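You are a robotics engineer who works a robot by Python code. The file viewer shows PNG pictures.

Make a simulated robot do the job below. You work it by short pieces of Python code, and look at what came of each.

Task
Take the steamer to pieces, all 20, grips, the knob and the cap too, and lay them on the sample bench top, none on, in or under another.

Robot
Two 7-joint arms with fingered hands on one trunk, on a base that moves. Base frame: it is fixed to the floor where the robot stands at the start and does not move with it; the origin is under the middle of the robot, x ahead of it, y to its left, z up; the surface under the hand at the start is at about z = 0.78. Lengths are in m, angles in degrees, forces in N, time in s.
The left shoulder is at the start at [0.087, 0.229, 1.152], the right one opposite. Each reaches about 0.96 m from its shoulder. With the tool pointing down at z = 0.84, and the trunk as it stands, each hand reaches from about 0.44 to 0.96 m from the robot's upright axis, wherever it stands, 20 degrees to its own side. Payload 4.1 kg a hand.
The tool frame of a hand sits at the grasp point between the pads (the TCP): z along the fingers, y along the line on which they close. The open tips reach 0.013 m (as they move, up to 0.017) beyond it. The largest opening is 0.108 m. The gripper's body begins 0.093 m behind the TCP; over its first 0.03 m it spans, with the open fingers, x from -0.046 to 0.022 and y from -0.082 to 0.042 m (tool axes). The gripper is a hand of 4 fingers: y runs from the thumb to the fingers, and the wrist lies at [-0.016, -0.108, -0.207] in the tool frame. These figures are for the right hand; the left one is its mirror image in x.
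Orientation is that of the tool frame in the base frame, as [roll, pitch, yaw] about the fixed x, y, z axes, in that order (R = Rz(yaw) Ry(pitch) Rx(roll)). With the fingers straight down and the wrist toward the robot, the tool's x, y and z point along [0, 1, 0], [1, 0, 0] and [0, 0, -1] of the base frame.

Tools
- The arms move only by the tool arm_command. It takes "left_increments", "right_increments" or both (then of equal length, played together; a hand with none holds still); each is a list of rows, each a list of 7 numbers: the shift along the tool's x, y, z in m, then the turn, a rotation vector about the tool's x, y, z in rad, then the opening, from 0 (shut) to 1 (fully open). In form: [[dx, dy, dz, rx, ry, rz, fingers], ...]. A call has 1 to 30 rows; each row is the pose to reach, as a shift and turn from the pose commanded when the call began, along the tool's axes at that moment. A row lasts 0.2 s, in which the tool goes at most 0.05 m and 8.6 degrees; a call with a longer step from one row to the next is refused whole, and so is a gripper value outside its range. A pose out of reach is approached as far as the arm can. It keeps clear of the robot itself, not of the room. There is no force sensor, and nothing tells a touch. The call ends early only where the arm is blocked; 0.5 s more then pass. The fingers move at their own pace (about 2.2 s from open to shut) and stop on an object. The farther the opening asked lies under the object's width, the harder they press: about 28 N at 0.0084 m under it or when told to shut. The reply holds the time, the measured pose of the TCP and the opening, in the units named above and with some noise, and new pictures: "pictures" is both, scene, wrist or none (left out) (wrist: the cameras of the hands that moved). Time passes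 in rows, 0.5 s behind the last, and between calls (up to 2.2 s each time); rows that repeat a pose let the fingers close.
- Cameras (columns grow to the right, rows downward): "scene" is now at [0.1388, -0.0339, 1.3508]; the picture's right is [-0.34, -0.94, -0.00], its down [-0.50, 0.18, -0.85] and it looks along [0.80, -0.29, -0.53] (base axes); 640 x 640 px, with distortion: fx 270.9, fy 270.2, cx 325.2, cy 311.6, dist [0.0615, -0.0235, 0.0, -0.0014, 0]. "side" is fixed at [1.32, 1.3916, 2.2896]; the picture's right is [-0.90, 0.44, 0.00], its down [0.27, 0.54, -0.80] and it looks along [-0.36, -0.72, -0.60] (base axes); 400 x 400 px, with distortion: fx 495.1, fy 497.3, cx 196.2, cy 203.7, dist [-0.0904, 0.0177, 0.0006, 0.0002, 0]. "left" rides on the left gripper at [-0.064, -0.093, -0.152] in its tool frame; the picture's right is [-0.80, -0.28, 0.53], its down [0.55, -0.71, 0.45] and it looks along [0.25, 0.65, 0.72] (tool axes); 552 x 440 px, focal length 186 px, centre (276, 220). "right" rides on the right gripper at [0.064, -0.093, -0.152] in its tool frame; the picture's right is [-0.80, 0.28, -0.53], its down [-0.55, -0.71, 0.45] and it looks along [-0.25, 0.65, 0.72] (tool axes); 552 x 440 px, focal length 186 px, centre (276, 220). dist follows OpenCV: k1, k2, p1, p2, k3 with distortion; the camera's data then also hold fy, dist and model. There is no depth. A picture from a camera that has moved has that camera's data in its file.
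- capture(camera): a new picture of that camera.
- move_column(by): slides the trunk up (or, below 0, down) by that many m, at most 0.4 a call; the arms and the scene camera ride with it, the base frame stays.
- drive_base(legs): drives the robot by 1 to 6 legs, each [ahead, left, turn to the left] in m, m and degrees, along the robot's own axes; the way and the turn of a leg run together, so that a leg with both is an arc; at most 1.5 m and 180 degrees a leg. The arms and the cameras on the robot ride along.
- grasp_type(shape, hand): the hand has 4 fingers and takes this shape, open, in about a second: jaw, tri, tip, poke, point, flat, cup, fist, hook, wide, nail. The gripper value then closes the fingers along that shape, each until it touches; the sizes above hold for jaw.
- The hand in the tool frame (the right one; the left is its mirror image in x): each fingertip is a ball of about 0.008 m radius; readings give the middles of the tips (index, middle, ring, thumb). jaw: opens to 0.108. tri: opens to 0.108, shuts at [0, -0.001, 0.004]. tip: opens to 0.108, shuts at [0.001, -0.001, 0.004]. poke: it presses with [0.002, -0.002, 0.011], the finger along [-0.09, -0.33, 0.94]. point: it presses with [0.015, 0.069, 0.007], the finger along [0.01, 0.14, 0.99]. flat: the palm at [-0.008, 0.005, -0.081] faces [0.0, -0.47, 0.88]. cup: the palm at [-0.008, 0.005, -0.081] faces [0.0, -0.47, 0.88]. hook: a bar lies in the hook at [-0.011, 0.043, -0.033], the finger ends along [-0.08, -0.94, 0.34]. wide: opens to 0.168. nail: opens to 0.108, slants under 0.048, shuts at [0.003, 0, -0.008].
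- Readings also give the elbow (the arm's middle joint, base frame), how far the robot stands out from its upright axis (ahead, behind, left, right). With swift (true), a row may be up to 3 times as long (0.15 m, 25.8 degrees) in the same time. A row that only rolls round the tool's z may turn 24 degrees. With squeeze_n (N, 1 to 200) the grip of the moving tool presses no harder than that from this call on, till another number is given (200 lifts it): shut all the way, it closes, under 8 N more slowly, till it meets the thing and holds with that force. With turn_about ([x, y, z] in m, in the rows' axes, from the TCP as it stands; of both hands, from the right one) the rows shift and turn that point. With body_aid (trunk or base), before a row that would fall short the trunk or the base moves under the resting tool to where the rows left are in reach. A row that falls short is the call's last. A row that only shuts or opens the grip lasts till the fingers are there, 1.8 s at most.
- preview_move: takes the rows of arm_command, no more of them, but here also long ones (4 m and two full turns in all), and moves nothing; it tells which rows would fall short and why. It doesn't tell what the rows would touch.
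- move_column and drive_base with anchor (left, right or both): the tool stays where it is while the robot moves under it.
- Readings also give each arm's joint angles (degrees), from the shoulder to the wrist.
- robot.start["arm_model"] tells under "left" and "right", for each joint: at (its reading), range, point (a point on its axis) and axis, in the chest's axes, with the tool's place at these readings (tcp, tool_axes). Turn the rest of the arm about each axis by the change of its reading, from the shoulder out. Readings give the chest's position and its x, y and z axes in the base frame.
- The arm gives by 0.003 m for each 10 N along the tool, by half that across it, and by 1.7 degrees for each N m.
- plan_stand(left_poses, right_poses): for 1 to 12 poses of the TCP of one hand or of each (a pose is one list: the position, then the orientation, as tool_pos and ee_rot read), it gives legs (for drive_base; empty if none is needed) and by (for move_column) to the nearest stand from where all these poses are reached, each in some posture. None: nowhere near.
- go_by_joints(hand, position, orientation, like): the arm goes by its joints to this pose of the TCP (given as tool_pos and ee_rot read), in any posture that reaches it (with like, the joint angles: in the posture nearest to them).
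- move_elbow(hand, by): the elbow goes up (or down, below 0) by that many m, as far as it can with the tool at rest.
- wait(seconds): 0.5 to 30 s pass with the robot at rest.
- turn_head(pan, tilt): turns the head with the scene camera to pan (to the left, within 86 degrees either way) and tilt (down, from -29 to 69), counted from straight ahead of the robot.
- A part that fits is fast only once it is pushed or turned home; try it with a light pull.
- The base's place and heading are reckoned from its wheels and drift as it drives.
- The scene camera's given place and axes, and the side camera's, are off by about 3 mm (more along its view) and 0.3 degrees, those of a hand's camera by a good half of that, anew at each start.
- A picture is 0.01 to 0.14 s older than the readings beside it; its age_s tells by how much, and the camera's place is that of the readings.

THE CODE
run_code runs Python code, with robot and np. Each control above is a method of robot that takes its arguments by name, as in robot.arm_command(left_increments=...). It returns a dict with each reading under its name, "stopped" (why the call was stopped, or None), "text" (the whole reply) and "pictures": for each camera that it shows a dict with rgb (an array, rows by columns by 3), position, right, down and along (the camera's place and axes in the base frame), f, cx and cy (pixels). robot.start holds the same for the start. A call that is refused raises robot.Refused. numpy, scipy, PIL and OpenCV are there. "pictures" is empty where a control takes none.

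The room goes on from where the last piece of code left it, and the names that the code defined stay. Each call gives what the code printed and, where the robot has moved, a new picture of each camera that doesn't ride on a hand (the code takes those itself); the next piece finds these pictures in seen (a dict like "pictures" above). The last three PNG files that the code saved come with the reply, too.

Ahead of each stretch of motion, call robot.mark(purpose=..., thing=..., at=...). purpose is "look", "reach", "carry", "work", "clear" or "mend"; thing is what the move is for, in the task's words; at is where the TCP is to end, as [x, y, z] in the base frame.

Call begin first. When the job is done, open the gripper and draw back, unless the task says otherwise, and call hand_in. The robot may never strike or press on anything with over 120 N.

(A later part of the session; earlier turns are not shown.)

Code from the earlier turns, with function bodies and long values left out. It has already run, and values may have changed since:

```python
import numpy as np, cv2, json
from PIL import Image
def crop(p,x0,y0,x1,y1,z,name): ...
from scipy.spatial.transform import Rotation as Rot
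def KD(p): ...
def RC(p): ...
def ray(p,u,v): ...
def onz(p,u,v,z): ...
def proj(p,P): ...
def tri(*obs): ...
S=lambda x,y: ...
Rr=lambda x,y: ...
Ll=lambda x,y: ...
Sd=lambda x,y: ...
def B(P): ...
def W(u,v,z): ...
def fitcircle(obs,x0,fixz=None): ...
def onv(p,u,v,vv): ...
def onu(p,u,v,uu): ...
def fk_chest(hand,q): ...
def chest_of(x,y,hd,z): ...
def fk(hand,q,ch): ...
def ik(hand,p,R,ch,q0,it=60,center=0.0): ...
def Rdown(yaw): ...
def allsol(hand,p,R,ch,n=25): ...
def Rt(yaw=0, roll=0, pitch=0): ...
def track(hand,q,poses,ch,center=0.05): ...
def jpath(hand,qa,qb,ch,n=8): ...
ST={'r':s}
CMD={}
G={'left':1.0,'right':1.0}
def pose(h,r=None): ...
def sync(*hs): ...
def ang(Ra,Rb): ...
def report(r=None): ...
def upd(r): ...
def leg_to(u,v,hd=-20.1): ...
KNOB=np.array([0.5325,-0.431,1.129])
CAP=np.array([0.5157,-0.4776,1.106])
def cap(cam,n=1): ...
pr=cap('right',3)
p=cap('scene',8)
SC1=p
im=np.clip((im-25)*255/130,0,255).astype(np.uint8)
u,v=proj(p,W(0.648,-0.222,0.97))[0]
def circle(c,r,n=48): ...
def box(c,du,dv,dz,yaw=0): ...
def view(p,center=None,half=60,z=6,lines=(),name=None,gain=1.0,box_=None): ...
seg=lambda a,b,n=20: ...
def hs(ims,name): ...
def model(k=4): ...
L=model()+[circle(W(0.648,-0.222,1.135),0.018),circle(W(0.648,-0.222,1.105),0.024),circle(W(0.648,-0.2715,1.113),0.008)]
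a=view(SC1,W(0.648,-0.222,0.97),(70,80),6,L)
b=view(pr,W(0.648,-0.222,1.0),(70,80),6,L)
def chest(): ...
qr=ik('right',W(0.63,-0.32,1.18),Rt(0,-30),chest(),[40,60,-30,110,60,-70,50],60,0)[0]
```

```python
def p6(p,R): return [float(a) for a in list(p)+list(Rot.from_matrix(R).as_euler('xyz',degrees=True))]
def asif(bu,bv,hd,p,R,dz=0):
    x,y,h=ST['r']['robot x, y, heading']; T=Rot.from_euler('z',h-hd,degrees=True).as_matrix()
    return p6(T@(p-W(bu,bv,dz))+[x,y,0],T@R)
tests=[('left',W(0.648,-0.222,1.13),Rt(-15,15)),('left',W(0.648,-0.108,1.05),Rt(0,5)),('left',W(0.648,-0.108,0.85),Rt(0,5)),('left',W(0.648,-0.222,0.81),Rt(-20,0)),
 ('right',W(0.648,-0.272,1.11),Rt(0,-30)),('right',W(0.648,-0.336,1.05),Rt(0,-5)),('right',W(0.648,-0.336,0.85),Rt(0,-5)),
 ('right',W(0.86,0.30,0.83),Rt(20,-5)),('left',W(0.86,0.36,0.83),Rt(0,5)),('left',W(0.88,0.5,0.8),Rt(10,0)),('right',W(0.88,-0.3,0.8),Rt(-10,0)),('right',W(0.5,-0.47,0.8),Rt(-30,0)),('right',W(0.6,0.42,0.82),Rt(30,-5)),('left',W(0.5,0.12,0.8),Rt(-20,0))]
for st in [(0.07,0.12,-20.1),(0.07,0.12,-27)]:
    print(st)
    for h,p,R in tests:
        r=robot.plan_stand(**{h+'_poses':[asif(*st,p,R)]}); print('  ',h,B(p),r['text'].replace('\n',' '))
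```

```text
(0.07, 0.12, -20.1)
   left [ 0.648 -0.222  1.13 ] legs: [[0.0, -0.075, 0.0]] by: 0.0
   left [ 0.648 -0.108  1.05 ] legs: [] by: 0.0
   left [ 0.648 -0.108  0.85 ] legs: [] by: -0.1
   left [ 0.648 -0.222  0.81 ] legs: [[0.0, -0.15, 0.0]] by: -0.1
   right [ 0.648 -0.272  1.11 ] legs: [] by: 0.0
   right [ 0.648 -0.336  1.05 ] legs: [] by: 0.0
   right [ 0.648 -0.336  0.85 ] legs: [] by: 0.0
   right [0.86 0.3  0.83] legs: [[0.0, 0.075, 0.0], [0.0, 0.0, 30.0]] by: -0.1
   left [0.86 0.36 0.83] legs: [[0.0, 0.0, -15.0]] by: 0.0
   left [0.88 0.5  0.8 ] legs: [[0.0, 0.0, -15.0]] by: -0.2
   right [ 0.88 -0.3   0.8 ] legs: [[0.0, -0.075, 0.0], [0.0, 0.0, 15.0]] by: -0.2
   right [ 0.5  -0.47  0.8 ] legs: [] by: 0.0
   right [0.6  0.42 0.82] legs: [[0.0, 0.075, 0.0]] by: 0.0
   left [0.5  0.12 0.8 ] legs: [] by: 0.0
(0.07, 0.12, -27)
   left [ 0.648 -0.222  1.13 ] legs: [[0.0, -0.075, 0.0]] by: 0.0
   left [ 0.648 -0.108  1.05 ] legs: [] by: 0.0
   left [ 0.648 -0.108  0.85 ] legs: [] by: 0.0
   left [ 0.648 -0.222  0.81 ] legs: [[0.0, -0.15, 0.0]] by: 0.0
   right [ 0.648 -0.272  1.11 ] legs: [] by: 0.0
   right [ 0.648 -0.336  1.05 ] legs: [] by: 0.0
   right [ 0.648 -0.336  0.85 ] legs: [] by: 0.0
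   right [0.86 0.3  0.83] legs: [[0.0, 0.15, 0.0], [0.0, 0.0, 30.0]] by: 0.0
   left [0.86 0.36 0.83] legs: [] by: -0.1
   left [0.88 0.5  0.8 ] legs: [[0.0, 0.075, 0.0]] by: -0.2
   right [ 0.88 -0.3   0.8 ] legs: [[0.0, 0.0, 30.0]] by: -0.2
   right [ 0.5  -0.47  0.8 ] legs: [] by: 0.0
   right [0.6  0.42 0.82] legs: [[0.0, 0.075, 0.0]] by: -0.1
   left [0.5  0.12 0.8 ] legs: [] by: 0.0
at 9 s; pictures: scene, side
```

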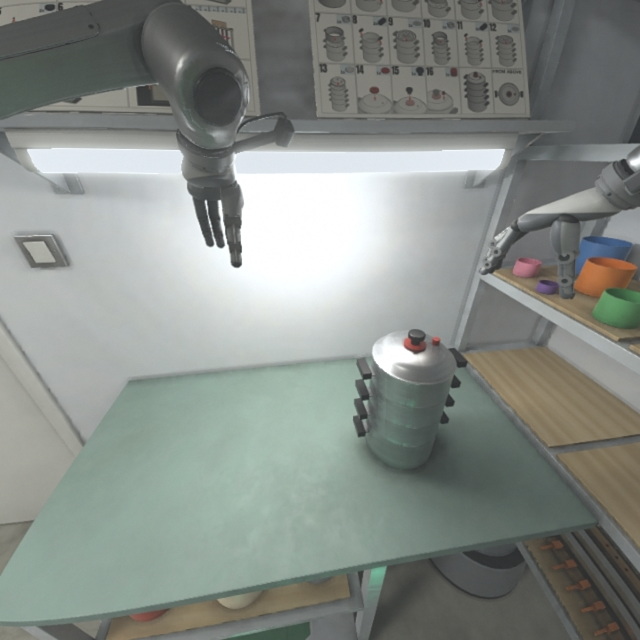

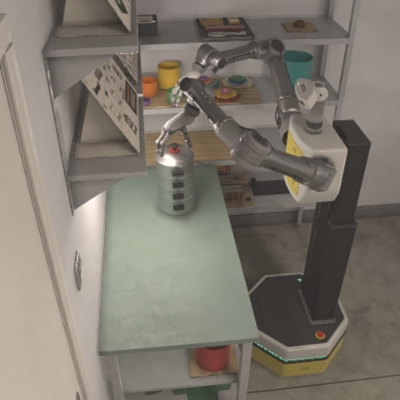

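```python
robot.mark(purpose='reach',thing='the knob and the cap on the steamer lid',at=KNOB.tolist())
r=upd(robot.drive_base(legs=[leg_to(0.07,0.095,-33)])); report()
for q0 in ([40,60,-30,110,60,-70,50],[45,50,-25,105,60,-85,50]):
    qr,e,er,pts=ik('right',W(0.635,-0.305,1.17),Rt(0,-30),chest(),q0,60,0); print(qr.round(),e,B(pts[3]))
jpath('right',ST['r']['right_joint angles'],qr,chest())
```

```text
t 10.1 stopped None base [0.1001, 0.0693, -33.1] chest z 1.2357
  left B [0.6944 0.0343 1.3286] err mm [0. 0. 0.] deg 0.0 w 0.1076 jaw q [ 116   50  -73   84  -97   99 -104] elb [0.54 0.36 1.47]
  right B [ 0.4931 -0.4158  1.2822] err mm [0. 0. 0.] deg 0.0 w 0.108 jaw q [  0 123  20 116 119 -55  14] elb [ 0.04 -0.46  1.45]
[ 47.  66. -18. 112.  87. -74.  45.] 3.2913599661927835e-05 [ 0.2366 -0.5071  1.1769]
[ 44.  57.  -8. 112.  82. -84.  44.] 3.6247668336810825e-06 [ 0.2622 -0.4838  1.1301]
0.0 tcp [ 0.49 -0.41  1.29] wr [ 0.38 -0.44  1.49] el [ 0.04 -0.46  1.45]
0.12 tcp [ 0.49 -0.44  1.28] wr [ 0.37 -0.47  1.48] el [ 0.03 -0.49  1.41]
0.25 tcp [ 0.49 -0.45  1.26] wr [ 0.37 -0.5   1.46] el [ 0.04 -0.51  1.36]
0.38 tcp [ 0.5  -0.46  1.24] wr [ 0.37 -0.52  1.43] el [ 0.05 -0.53  1.31]
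0.5 tcp [ 0.52 -0.45  1.22] wr [ 0.39 -0.52  1.4 ] el [ 0.08 -0.54  1.26]
0.62 tcp [ 0.54 -0.43  1.2 ] wr [ 0.42 -0.52  1.38] el [ 0.12 -0.54  1.22]
0.75 tcp [ 0.57 -0.4   1.18] wr [ 0.45 -0.5   1.36] el [ 0.16 -0.53  1.18]
0.88 tcp [ 0.6  -0.36  1.17] wr [ 0.49 -0.47  1.35] el [ 0.21 -0.51  1.15]
1.0 tcp [ 0.63 -0.31  1.17] wr [ 0.53 -0.42  1.34] el [ 0.26 -0.48  1.13]
at 10 s; pictures: scene, side
```

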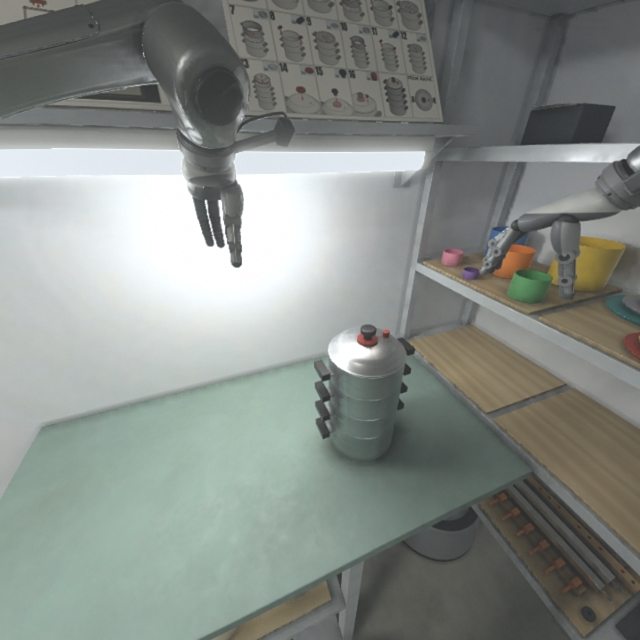

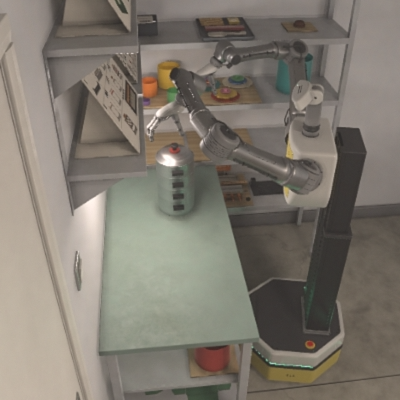

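```python
def slerp(Ra,Rb,t): return Ra@Rot.from_rotvec(t*Rot.from_matrix(Ra.T@Rb).as_rotvec()).as_matrix()
def wp(p=None,R=None,g=None,v=0.04,b=0.0,w=7.5): return dict(p=p,R=R,g=g,v=v,b=b,w=w)
def dense(h,wps):
    p,R=CMD[h]; g=G[h]; K=[(p,R,g)]; vs=[]; bs=[0]
    for k in wps:
        p=p if k['p'] is None else np.array(k['p'],float); R=R if k['R'] is None else k['R']; g=g if k['g'] is None else k['g']
        K.append((p,R,g)); vs.append((k['v'],k['w'])); bs.append(k['b'])
    bs[-1]=0
    mix=lambda A,Bq,t:(A[0]*(1-t)+Bq[0]*t,slerp(A[1],Bq[1],t),A[2]*(1-t)+Bq[2]*t)
    fr=lambda i,b:min(0.5,b/max(np.linalg.norm(K[i+1][0]-K[i][0]),1e-6)) if b>0 else 0
    D=[K[0]]; V=[]
    for i in range(len(K)-1):
        a=fr(i,bs[i]); e=1-fr(i,bs[i+1])
        for t in np.linspace(a,e,21)[1:]: D.append(mix(K[i],K[i+1],t)); V.append(vs[i])
        if bs[i+1]>0:
            A=mix(K[i],K[i+1],e); C=mix(K[i+1],K[i+2],fr(i+1,bs[i+1]))
            for t in np.linspace(0,1,21)[1:]:
                D.append(mix(mix(A,K[i+1],t),mix(K[i+1],C,t),t)); V.append((vs[i][0]*(1-t)+vs[i+1][0]*t,vs[i][1]))
    T=[0]
    for i in range(len(V)):
        T.append(T[-1]+max(np.linalg.norm(D[i+1][0]-D[i][0])/V[i][0],ang(D[i][1],D[i+1][1])/V[i][1],abs(D[i+1][2]-D[i][2])/0.09,1e-6))
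    return D,np.array(T),mix
def sample(Dn,n,ease):
    D,T,mix=Dn; out=[]
    w=np.ones(n)
    if ease and n>=4: w[0]=w[-1]=0.5
    for t in np.cumsum(w)/w.sum()*T[-1]:
        i=min(np.searchsorted(T,t-1e-12),len(T)-1); i=max(i,1); out.append(mix(D[i-1],D[i],min(1,(t-T[i-1])/(T[i]-T[i-1]))))
    return out
def rows_of(h,S_):
    p0,R0=CMD[h]
    return [[float(a) for a in list(R0.T@(p-p0))+list(Rot.from_matrix(R0.T@R).as_rotvec())+[min(1,max(0,g))]] for p,R,g in S_]
def plan(left=None,right=None,ease=True,n=None):
    Dn={h:dense(h,w) for h,w in (('left',left),('right',right)) if w}
    m=max(d[1][-1] for d in Dn.values()); N=int(np.ceil(m-1e-6))
    if ease and N>=3: N+=1
    N=max(N,n or 1)
    return {h:sample(d,N,ease) for h,d in Dn.items()}
def preview(left=None,right=None):
    S_=plan(left,right); N=len(next(iter(S_.values()))); st=int(np.ceil(N/30))
    r=robot.preview_move(**{h+'_increments':rows_of(h,x[::-1][::st][::-1]) for h,x in S_.items()})
    t=[l for l in r['text'].split('\n') if 'fingertips' not in l]; print('preview',N,'rows:',' | '.join(t)); return 'every row is in reach' in r['text']
def go(left=None,right=None,check=True,quiet=False,n=None,**kw):
    S_=plan(left,right,n=n); N=len(next(iter(S_.values())))
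    if check and 'body_aid' not in kw:
        st=int(np.ceil(N/30))
        r=robot.preview_move(**{h+'_increments':rows_of(h,x[::-1][::st][::-1]) for h,x in S_.items()})
        if 'every row is in reach' not in r['text']: raise RuntimeError('preview: '+r['text'])
    for i in range(0,N,30):
        r=upd(robot.arm_command(**{h+'_increments':rows_of(h,x[i:i+30]) for h,x in S_.items()},**kw))
        for h,x in S_.items(): CMD[h]=x[i:i+30][-1][:2]; G[h]=x[i:i+30][-1][2]
        if r['stopped'] or 'short' in r['text']:
            report(); print(r['text']); sync(*S_.keys()); raise RuntimeError('stopped')
    if not quiet: report()
    return r
def grip(left=None,right=None,rows=1,**kw):
    a={h+'_increments':[[0,0,0,0,0,0,float(g)]]*rows for h,g in (('left',left),('right',right)) if g is not None}
    r=upd(robot.arm_command(**a,**kw))
    if left is not None: G['left']=left
    if right is not None: G['right']=right
    report(); return r
def tips(h):
    p,R=pose(h); return np.array(ST['r'][h+'_fingertips'])@R.T+p
ow=lambda w:w/0.108
robot.mark(purpose='reach',thing='the knob (left hand) and the cap (right hand)',at=CAP.tolist())
upd(robot.grasp_type(shape='tri',hand='left')); upd(robot.grasp_type(shape='tip',hand='right')); sync()
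print(ST['r']['left_fingertips'],ST['r']['right_fingertips'])
Lw=[wp(W(0.648,-0.19,1.19),Rt(-15,12),ow(0.06))]; Rw=[wp(W(0.64,-0.32,1.17),Rt(5,-32),ow(0.036))]
preview(Lw,Rw)
preview([wp(W(0.648,-0.19,1.19),Rt(-15,12),ow(0.06)),wp(W(0.648,-0.222,1.135))],[wp(W(0.64,-0.32,1.17),Rt(5,-32),ow(0.036)),wp(W(0.648,-0.269,1.112))])
```

```text
[[-0.0098, 0.0612, 0.0041], [0.0099, 0.0616, 0.0037], [0.0277, -0.0081, -0.0594], [0.0074, -0.0608, 0.0016]] [[0.0, 0.057, 0.0043], [-0.01, -0.0042, -0.0475], [-0.0274, -0.0064, -0.056], [-0.007, -0.0611, 0.0017]]
preview 9 rows: every row is in reach
preview 11 rows: every row is in reach
at 12 s; pictures: scene, side
```

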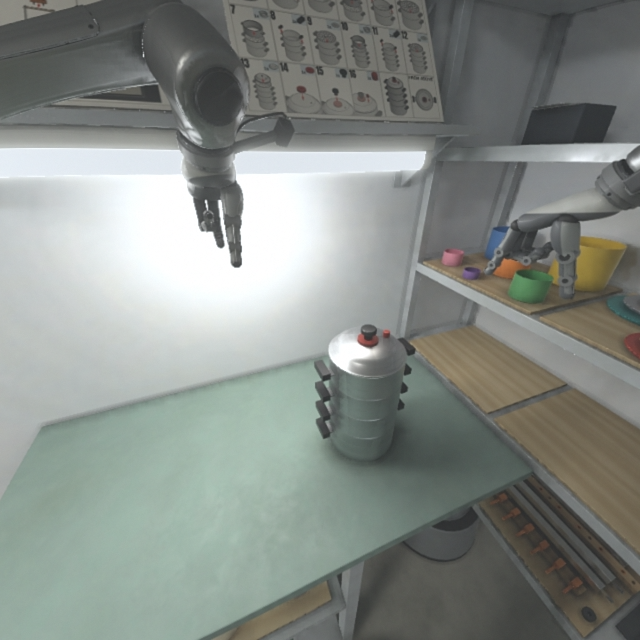

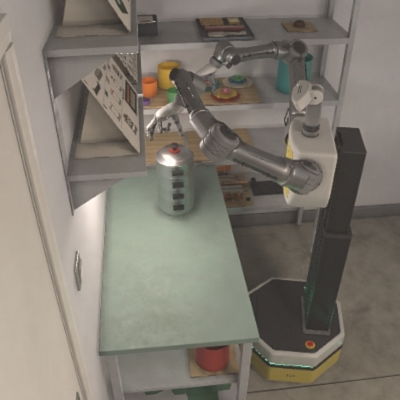

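```python
go(Lw,Rw)
print(ST['r']['left_fingertips'],ST['r']['right_fingertips'])
pl=cap('left',3); pr=cap('right',3); ps=cap('scene',3)
L=[circle(W(0.648,-0.222,1.135),0.018),circle(W(0.648,-0.222,1.105),0.024),circle(W(0.648,-0.2715,1.113),0.008),circle(W(0.648,-0.222,1.07),0.09)]+box(W(0.648,-0.108,1.057),0.052,0.02,0.014)+box(W(0.648,-0.336,1.057),0.052,0.02,0.014)
T=[t for t in tips('left')]+[t for t in tips('right')]
view(pl,W(0.648,-0.235,1.12),(110,90),6,L+T,'a.png',1.3); view(pr,W(0.648,-0.255,1.12),(110,90),6,L+T,'b.png',1.3);
```

```text
t 15.0 stopped None base [0.1001, 0.0692, -33.1] chest z 1.2366
  left B [ 0.6481 -0.19    1.1889] err mm [ 0.1  0.  -1.1] deg 0.1 w 0.0592 tri q [ 106   29  -72   81 -106   76 -100] elb [0.57 0.23 1.38]
  right B [ 0.6375 -0.3192  1.1704] err mm [-2.5  0.8  0.4] deg 0.3 w 0.0369 tip q [-59 140  58  93 154 -36   0] elb [ 0.21 -0.45  1.44]
[[-0.009, 0.0374, 0.0041], [0.0099, 0.0386, 0.0045], [0.0277, -0.0081, -0.0594], [0.0036, -0.0378, 0.0032]] [[-0.0005, 0.0253, 0.004], [-0.0099, -0.0038, -0.0507], [-0.0265, -0.0079, -0.0601], [-0.0026, -0.0263, 0.0031]]
a.png origin 215 166 zoom 6
b.png origin 121 164 zoom 6
at 15 s; pictures: scene, side, a.png, b.png
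```

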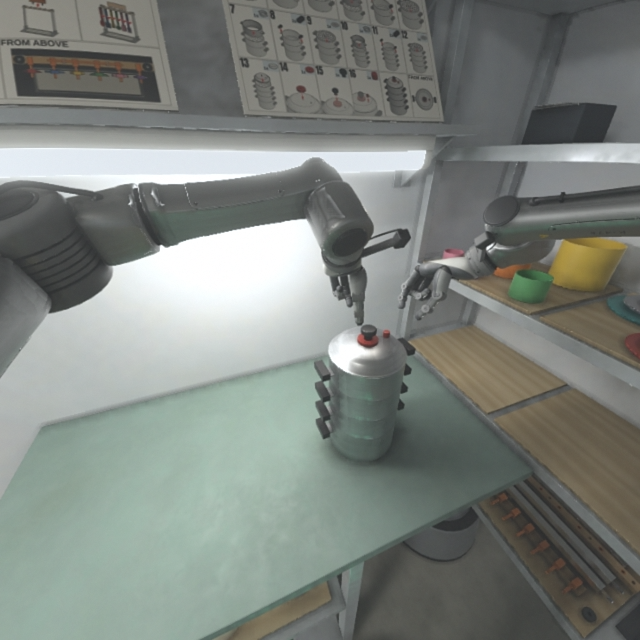

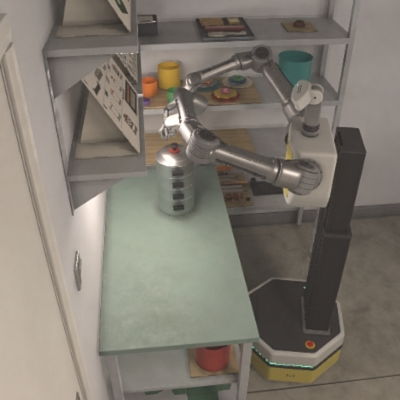

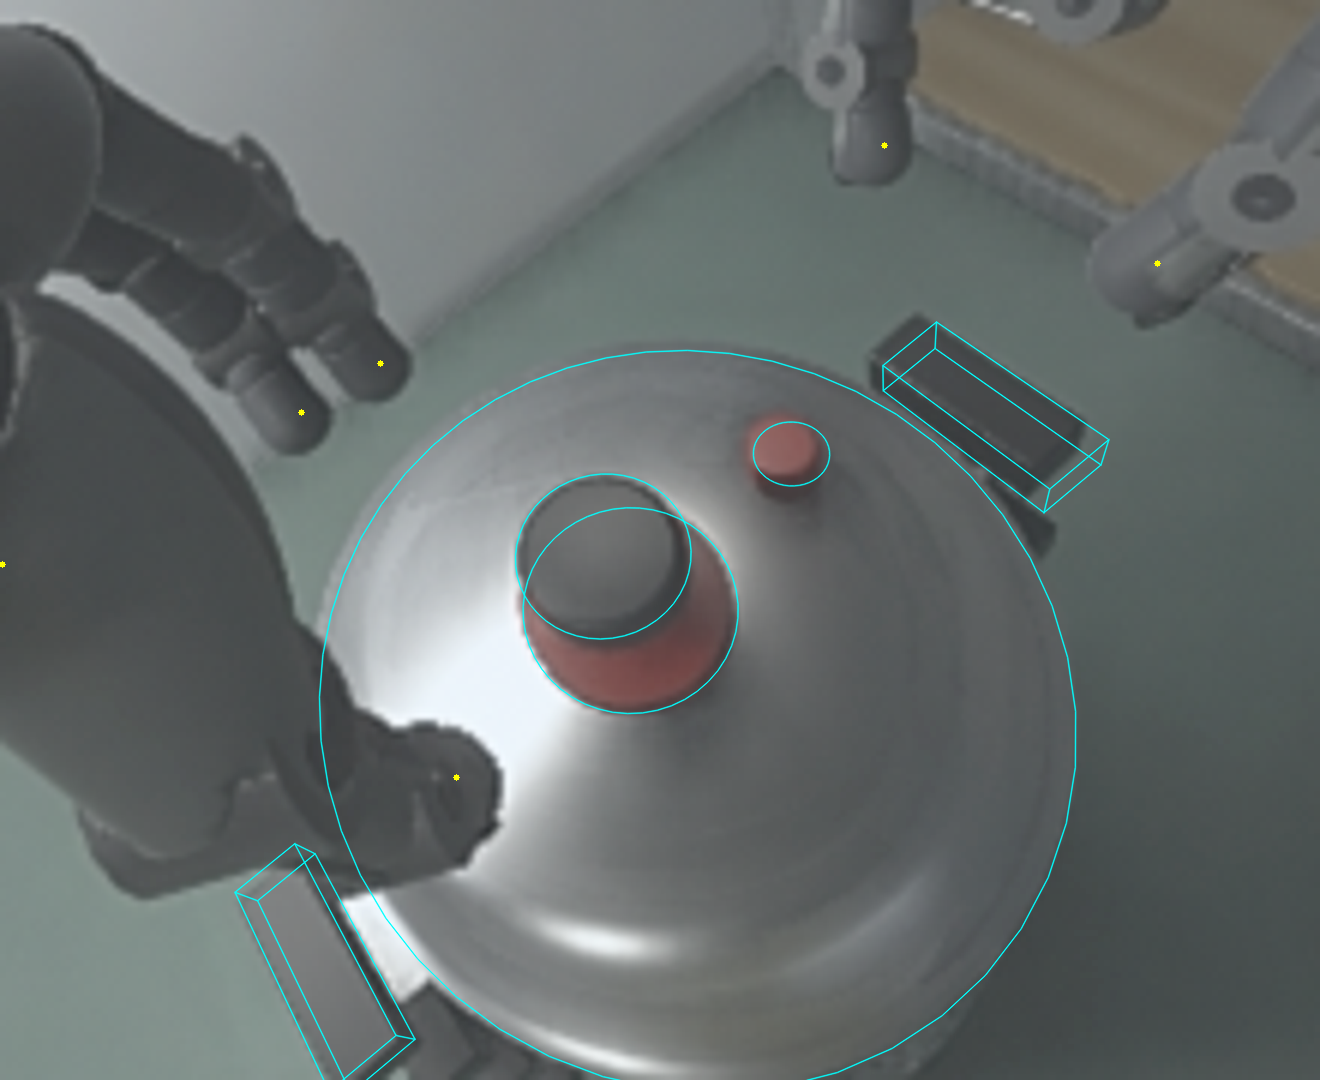

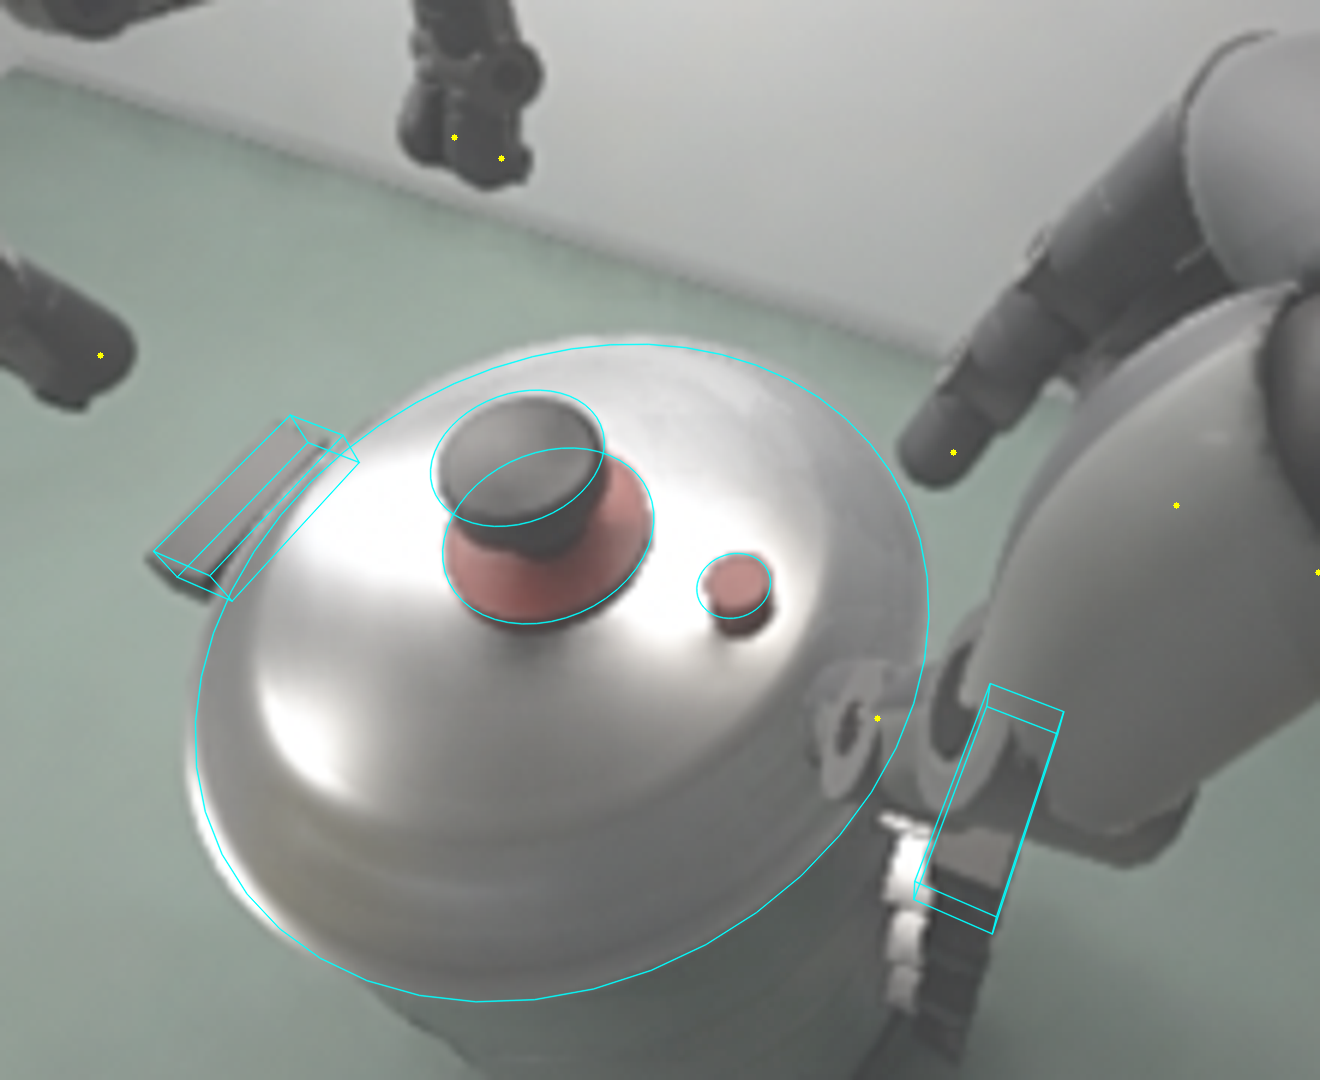

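```python
A=lambda x,y:(pl,215+x/6,166+y/6); Bq=lambda x,y:(pr,121+x/6,164+y/6)
for n,o in dict(cap=[A(785,446),Bq(738,582)],knob=[A(601,553),Bq(520,458)],Lno=[Bq(146,555)],).items():
    if len(o)>1: X,e=tri(*o); print(n,B(X),e)
x,e=fitcircle([A(520,553),A(600,476),A(680,545),A(600,630),Bq(440,470),Bq(520,397),Bq(600,440),Bq(510,521)],[0.53,-0.43,1.135,0.017]); print('knob',B(x[:3]),x[3],e)
x,e=fitcircle([A(752,446),A(785,417),A(817,447),A(785,477),Bq(704,585),Bq(738,553),Bq(771,580),Bq(735,612)],[0.515,-0.477,1.113,0.007]); print('cap',B(x[:3]),x[3],e)
print('R grip',[B(onz(*A(*q),1.057)) for q in [(918,313),(870,355),(1085,422),(1030,470)]])
robot.mark(purpose='reach',thing='the cap',at=CAP.tolist())
r=upd(robot.move_elbow(hand='right',by=-0.28)); report(); print(r['text'][:200])
```

```text
cap [ 0.6497 -0.2719  1.1128] [array([0.3, 0.3]), array([ 0.2, -0.4])]
knob [ 0.6482 -0.2221  1.1341] [array([0.1, 0.2]), array([ 0.1, -0.2])]
knob [ 0.6489 -0.2221  1.1342] 0.016711728107641516 [ 0.1  0.6 -0.4 -0.1  0.2 -0.3 -0.3  0.3]
cap [ 0.6498 -0.2718  1.1126] 0.007294744353420618 [-0.   0.8 -0.8 -0.2  0.3 -0.5 -0.2  0.6]
R grip [array([ 0.6795, -0.3451,  1.057 ]), array([ 0.6788, -0.3262,  1.057 ]), array([ 0.6288, -0.3463,  1.057 ]), array([ 0.6284, -0.327 ,  1.057 ])]
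t 15.9 stopped None base [0.1001, 0.0692, -33.1] chest z 1.2352
  left B [ 0.6486 -0.19    1.1886] err mm [ 0.6  0.  -1.4] deg 0.2 w 0.0592 tri q [ 106   29  -72   81 -106   76 -100] elb [0.57 0.23 1.38]
  right B [ 0.6378 -0.3186  1.1695] err mm [-2.2  1.4 -0.5] deg 0.3 w 0.0369 tip q [-65 138  67  94 145 -38   7] elb [ 0.2  -0.46  1.42]
t: 15.9
left_tool_pos: [0.5438, -0.4013, 1.1886]
left_ee_rot: [-179.9, 11.9, 55.0]
left_width: 0.0592
left_shape: tri
left_fingertips: [[-0.009, 0.0374, 0.0041], [0.0099, 0.0386, 0.0045], [0.0277, -0.
at 16 s; pictures: scene, side
```

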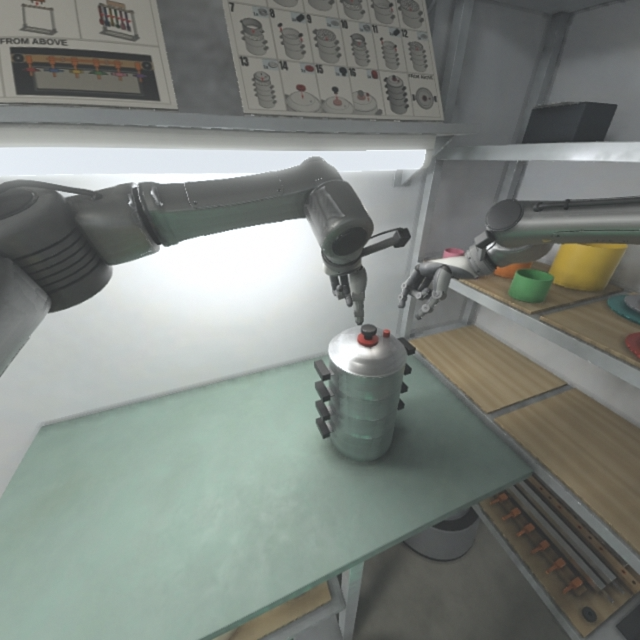

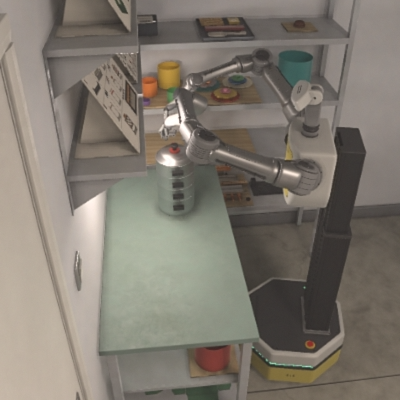

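```python
q0=ST['r']['right_joint angles']
for tgt,R,like in [(W(0.64,-0.32,1.17),Rt(5,-32),[44,57,-8,112,82,-84,44]),(W(0.64,-0.32,1.17),Rt(5,-32),[10,75,35,105,110,-85,20]),(W(0.53,-0.36,1.0),Rt(-15,0),[30,50,-30,110,40,-70,40])]:
    qr,e,er,pts=ik('right',tgt,R,chest(),like,60,0); print(qr.round(),e,B(pts[3]))
    jpath('right',q0,qr,chest())
```

```text
[ 45.  56.  -7. 105.  88. -85.  36.] 2.158861970400145e-05 [ 0.2676 -0.4836  1.1331]
0.0 tcp [ 0.64 -0.31  1.17] wr [ 0.54 -0.45  1.34] el [ 0.21 -0.46  1.42]
0.12 tcp [ 0.59 -0.41  1.23] wr [ 0.47 -0.51  1.4 ] el [ 0.13 -0.48  1.43]
0.25 tcp [ 0.54 -0.48  1.26] wr [ 0.4  -0.56  1.43] el [ 0.07 -0.49  1.41]
0.38 tcp [ 0.5  -0.53  1.26] wr [ 0.35 -0.6   1.42] el [ 0.03 -0.51  1.36]
0.5 tcp [ 0.48 -0.55  1.23] wr [ 0.33 -0.63  1.39] el [ 0.02 -0.52  1.3 ]
0.62 tcp [ 0.49 -0.54  1.19] wr [ 0.35 -0.63  1.35] el [ 0.04 -0.53  1.23]
0.75 tcp [ 0.53 -0.49  1.16] wr [ 0.4  -0.61  1.32] el [ 0.1  -0.53  1.17]
0.88 tcp [ 0.59 -0.42  1.15] wr [ 0.47 -0.55  1.31] el [ 0.18 -0.52  1.14]
1.0 tcp [ 0.64 -0.32  1.17] wr [ 0.54 -0.45  1.34] el [ 0.27 -0.48  1.13]
[ 48.  66. -18. 106.  94. -74.  36.] 2.2987769186345118e-06 [ 0.2416 -0.507   1.1804]
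0.0 tcp [ 0.64 -0.31  1.17] wr [ 0.54 -0.45  1.34] el [ 0.21 -0.46  1.42]
0.12 tcp [ 0.6  -0.4   1.23] wr [ 0.48 -0.51  1.4 ] el [ 0.14 -0.47  1.43]
0.25 tcp [ 0.55 -0.47  1.25] wr [ 0.42 -0.56  1.43] el [ 0.08 -0.49  1.42]
0.38 tcp [ 0.51 -0.52  1.25] wr [ 0.37 -0.59  1.42] el [ 0.04 -0.51  1.38]
0.5 tcp [ 0.5  -0.54  1.23] wr [ 0.35 -0.62  1.39] el [ 0.02 -0.52  1.32]
0.62 tcp [ 0.51 -0.53  1.2 ] wr [ 0.36 -0.62  1.36] el [ 0.04 -0.53  1.27]
0.75 tcp [ 0.54 -0.48  1.17] wr [ 0.41 -0.6   1.33] el [ 0.09 -0.54  1.22]
0.88 tcp [ 0.59 -0.41  1.16] wr [ 0.48 -0.54  1.32] el [ 0.16 -0.53  1.19]
1.0 tcp [ 0.64 -0.32  1.17] wr [ 0.54 -0.45  1.34] el [ 0.24 -0.51  1.18]
[ 21.  63. -20. 135.  42. -88.  55.] 3.890872042500486e-05 [ 0.1428 -0.5015  1.0813]
0.0 tcp [ 0.64 -0.31  1.17] wr [ 0.54 -0.45  1.34] el [ 0.21 -0.46  1.42]
0.12 tcp [ 0.57 -0.41  1.18] wr [ 0.48 -0.5   1.37] el [ 0.14 -0.48  1.42]
0.25 tcp [ 0.51 -0.48  1.16] wr [ 0.42 -0.54  1.37] el [ 0.08 -0.49  1.41]
0.38 tcp [ 0.46 -0.53  1.13] wr [ 0.37 -0.56  1.35] el [ 0.04 -0.51  1.37]
0.5 tcp [ 0.42 -0.55  1.09] wr [ 0.35 -0.56  1.31] el [ 0.01 -0.52  1.31]
0.62 tcp [ 0.42 -0.54  1.04] wr [ 0.35 -0.54  1.27] el [ 0.01 -0.53  1.25]
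0.75 tcp [ 0.44 -0.5   1.  ] wr [ 0.37 -0.5   1.23] el [ 0.03 -0.53  1.18]
0.88 tcp [ 0.48 -0.44  0.99] wr [ 0.4  -0.43  1.21] el [ 0.08 -0.52  1.12]
1.0 tcp [ 0.53 -0.36  1.  ] wr [ 0.42 -0.35  1.21] el [ 0.14 -0.5   1.08]
at 16 s; pictures: none, as the robot has not moved
```

```python
sync()
robot.mark(purpose='reach',thing='the knob (left hand) and the cap (right hand)',at=W(0.6497,-0.274,1.111).tolist())
RL=Rt(-15,12); RR=Rt(5,-32)
go([wp(W(0.6485,-0.219,1.16),RL,b=0.02,v=0.03),wp(W(0.6485,-0.2215,1.131),v=0.015)],[wp(W(0.6497,-0.279,1.135),RR,b=0.015,v=0.03),wp(W(0.6497,-0.274,1.111),v=0.012)])
pl=cap('left',2); pr=cap('right',2)
T=[t for t in tips('left')]+[t for t in tips('right')]
print([B(t) for t in T])
a=view(pl,W(0.648,-0.24,1.12),(80,80),5,T,None,1.3); b=view(pr,W(0.648,-0.255,1.12),(80,80),5,T,None,1.3); hs([a,b],'a.png')
```

```text
t 17.4 stopped None base [0.1, 0.0692, -33.1] chest z 1.2366
  left B [ 0.646  -0.2218  1.1327] err mm [-2.5 -0.3  1.7] deg 0.2 w 0.0593 tri q [ 103   23  -75   78 -110   72  -97] elb [0.57 0.2  1.35]
  right B [ 0.6497 -0.2748  1.113 ] err mm [-0.  -0.8  2. ] deg 0.3 w 0.037 tip q [-66 143  62  99 145 -25   8] elb [ 0.24 -0.44  1.42]
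[array([ 0.6796, -0.2408,  1.1305]), array([ 0.6855, -0.2233,  1.1263]), array([ 0.6482, -0.1818,  1.1852]), array([ 0.6102, -0.2093,  1.1288]), array([ 0.6748, -0.271 ,  1.1094]), array([ 0.6488, -0.3101,  1.1509]), array([ 0.6463, -0.3294,  1.1501]), array([ 0.6235, -0.2775,  1.109 ])]
at 17 s; pictures: scene, side, a.png
```

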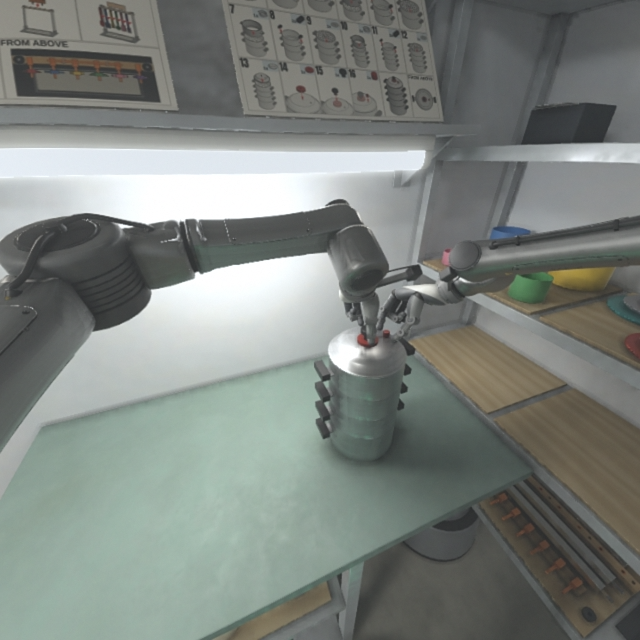

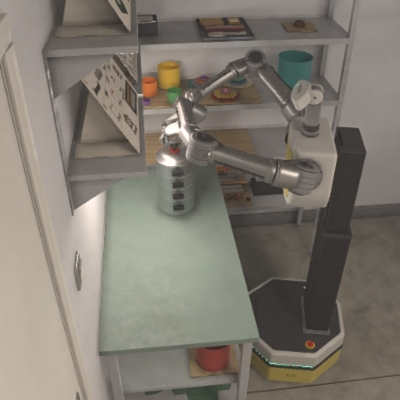

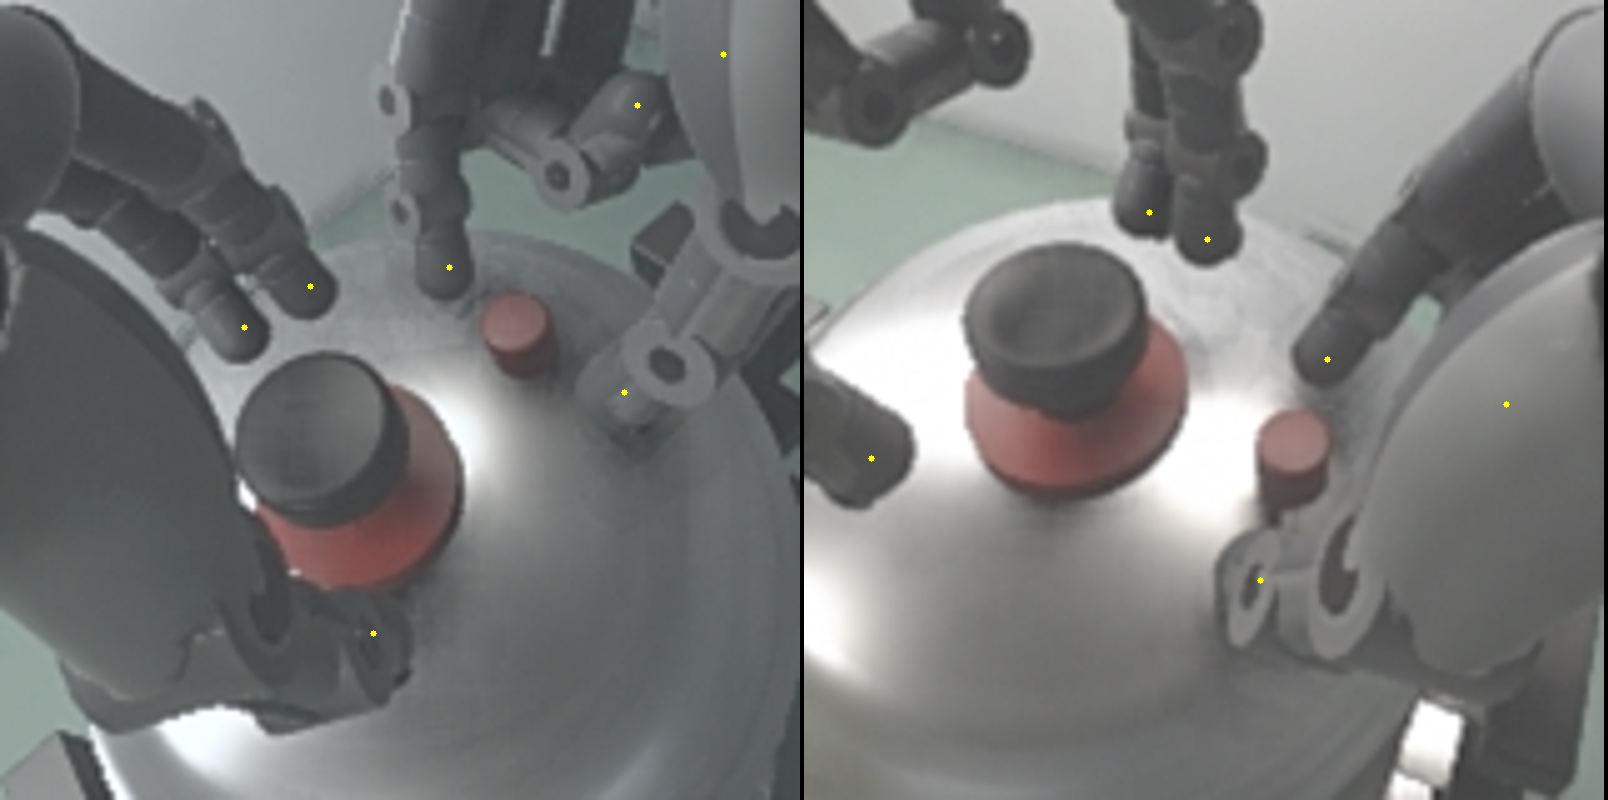

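```python
def P(h): return CMD[h][0].copy()
def rel(h,du=0,dv=0,dz=0): return P(h)+W(du,dv,dz)
go([wp(rel('left',0.002,0,-0.001),g=ow(0.046))],[wp(rel('right',0,0.0015,-0.001),g=ow(0.026))],quiet=True)
grip(0,0)
print(ST['r']['left_fingertips'],ST['r']['right_fingertips'])
robot.mark(purpose='work',thing='pull the cap off the lid',at=rel('right',dz=0.02).tolist())
go([wp(rel('left',dz=-0.003),v=0.002),wp(rel('left',dz=-0.0031),v=0.00003)],[wp(rel('right',dz=0.0005),v=0.0005),wp(rel('right',dz=0.018),v=0.004)])
pl=cap('left',2); pr=cap('right',2)
a=view(pl,W(0.648,-0.24,1.12),(80,80),5,[],None,1.3); b=view(pr,W(0.648,-0.255,1.12),(80,80),5,[],None,1.3); hs([a,b],'a.png')
```

```text
t 20.2 stopped None base [0.1001, 0.0692, -33.1] chest z 1.2366
  left B [ 0.6495 -0.2224  1.1322] err mm [-1.  -0.9  2.2] deg 0.2 w 0.0261 tri q [ 103   23  -75   78 -110   72  -97] elb [0.57 0.2  1.36]
  right B [ 0.6513 -0.2745  1.1105] err mm [ 1.6 -2.   0.5] deg 0.3 w 0.0172 tip q [-66 143  62  99 145 -25   8] elb [ 0.24 -0.44  1.42]
[[-0.0106, 0.0204, 0.004], [0.0101, 0.0202, 0.0035], [0.0264, -0.0072, -0.0667], [0.0005, -0.0227, 0.0015]] [[0.0006, 0.0109, 0.0034], [-0.0086, -0.0033, -0.063], [-0.0267, -0.005, -0.0712], [-0.0003, -0.0128, 0.0008]]
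t 22.1 stopped None base [0.1, 0.0692, -33.1] chest z 1.2366
  left B [ 0.6496 -0.2227  1.1319] err mm [-0.9 -1.2  5. ] deg 0.2 w 0.026 tri q [ 103   23  -75   77 -110   72  -97] elb [0.57 0.2  1.35]
  right B [ 0.6506 -0.2741  1.1269] err mm [ 0.9 -1.6 -1.1] deg 0.3 w 0.017 tip q [-64 143  62  99 144 -26  10] elb [ 0.23 -0.44  1.42]
at 22 s; pictures: scene, side, a.png
```

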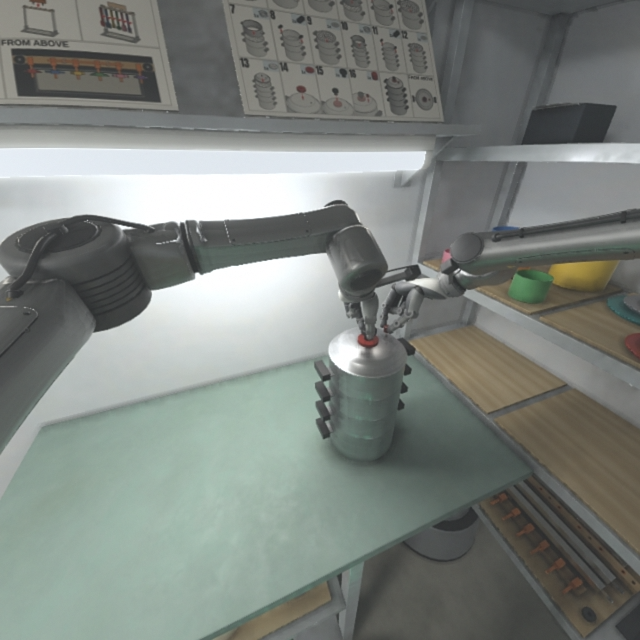

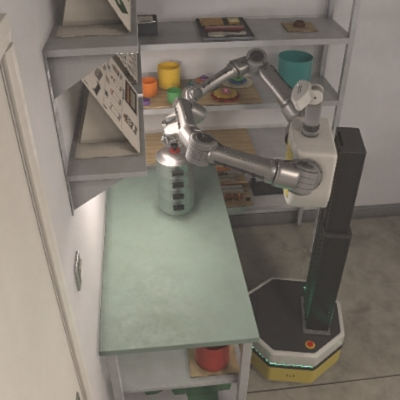

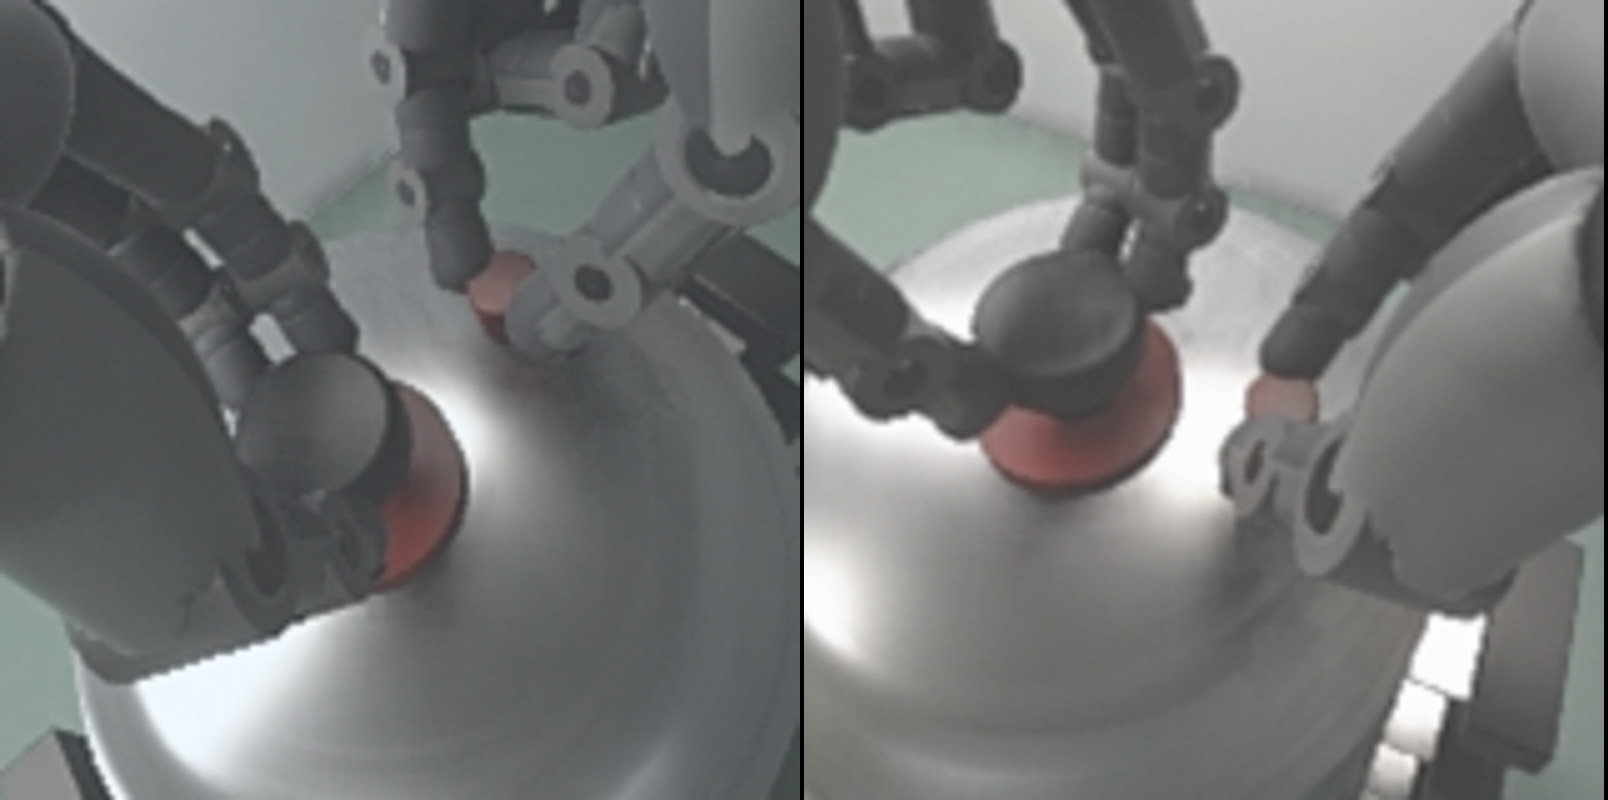

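```python
robot.mark(purpose='carry',thing='the cap (right hand), the lid by its knob (left hand)',at=W(0.48,-0.27,0.79).tolist())
go([wp(rel('left',dz=0.004),v=0.002),wp(rel('left',dz=0.028),v=0.008)],[wp(rel('right',dz=0.025),v=0.02,b=0.01),wp(W(0.60,-0.35,1.19),v=0.03)])
pl=cap('left',2); pr=cap('right',2); ps=cap('scene',3)
a=view(pl,W(0.63,-0.27,1.15),(130,110),4,[],None,1.3); b=view(pr,W(0.63,-0.27,1.13),(110,110),4,[],None,1.3); hs([a,b],'a.png')
view(ps,W(0.63,-0.27,1.1),(80,60),8,[],'b.png',1.2);
```

```text
t 24.5 stopped None base [0.1001, 0.0692, -33.1] chest z 1.2368
  left B [ 0.6493 -0.2219  1.1571] err mm [-1.2 -0.4  2.2] deg 0.3 w 0.0246 tri q [ 104   24  -74   77 -109   73  -98] elb [0.57 0.2  1.37]
  right B [ 0.6004 -0.3499  1.19  ] err mm [0.4 0.1 0. ] deg 0.3 w 0.0168 tip q [-59 132  62  97 146 -41   5] elb [ 0.16 -0.47  1.42]
b.png origin 308 280 zoom 8
at 25 s; pictures: scene, side, a.png, b.png
```

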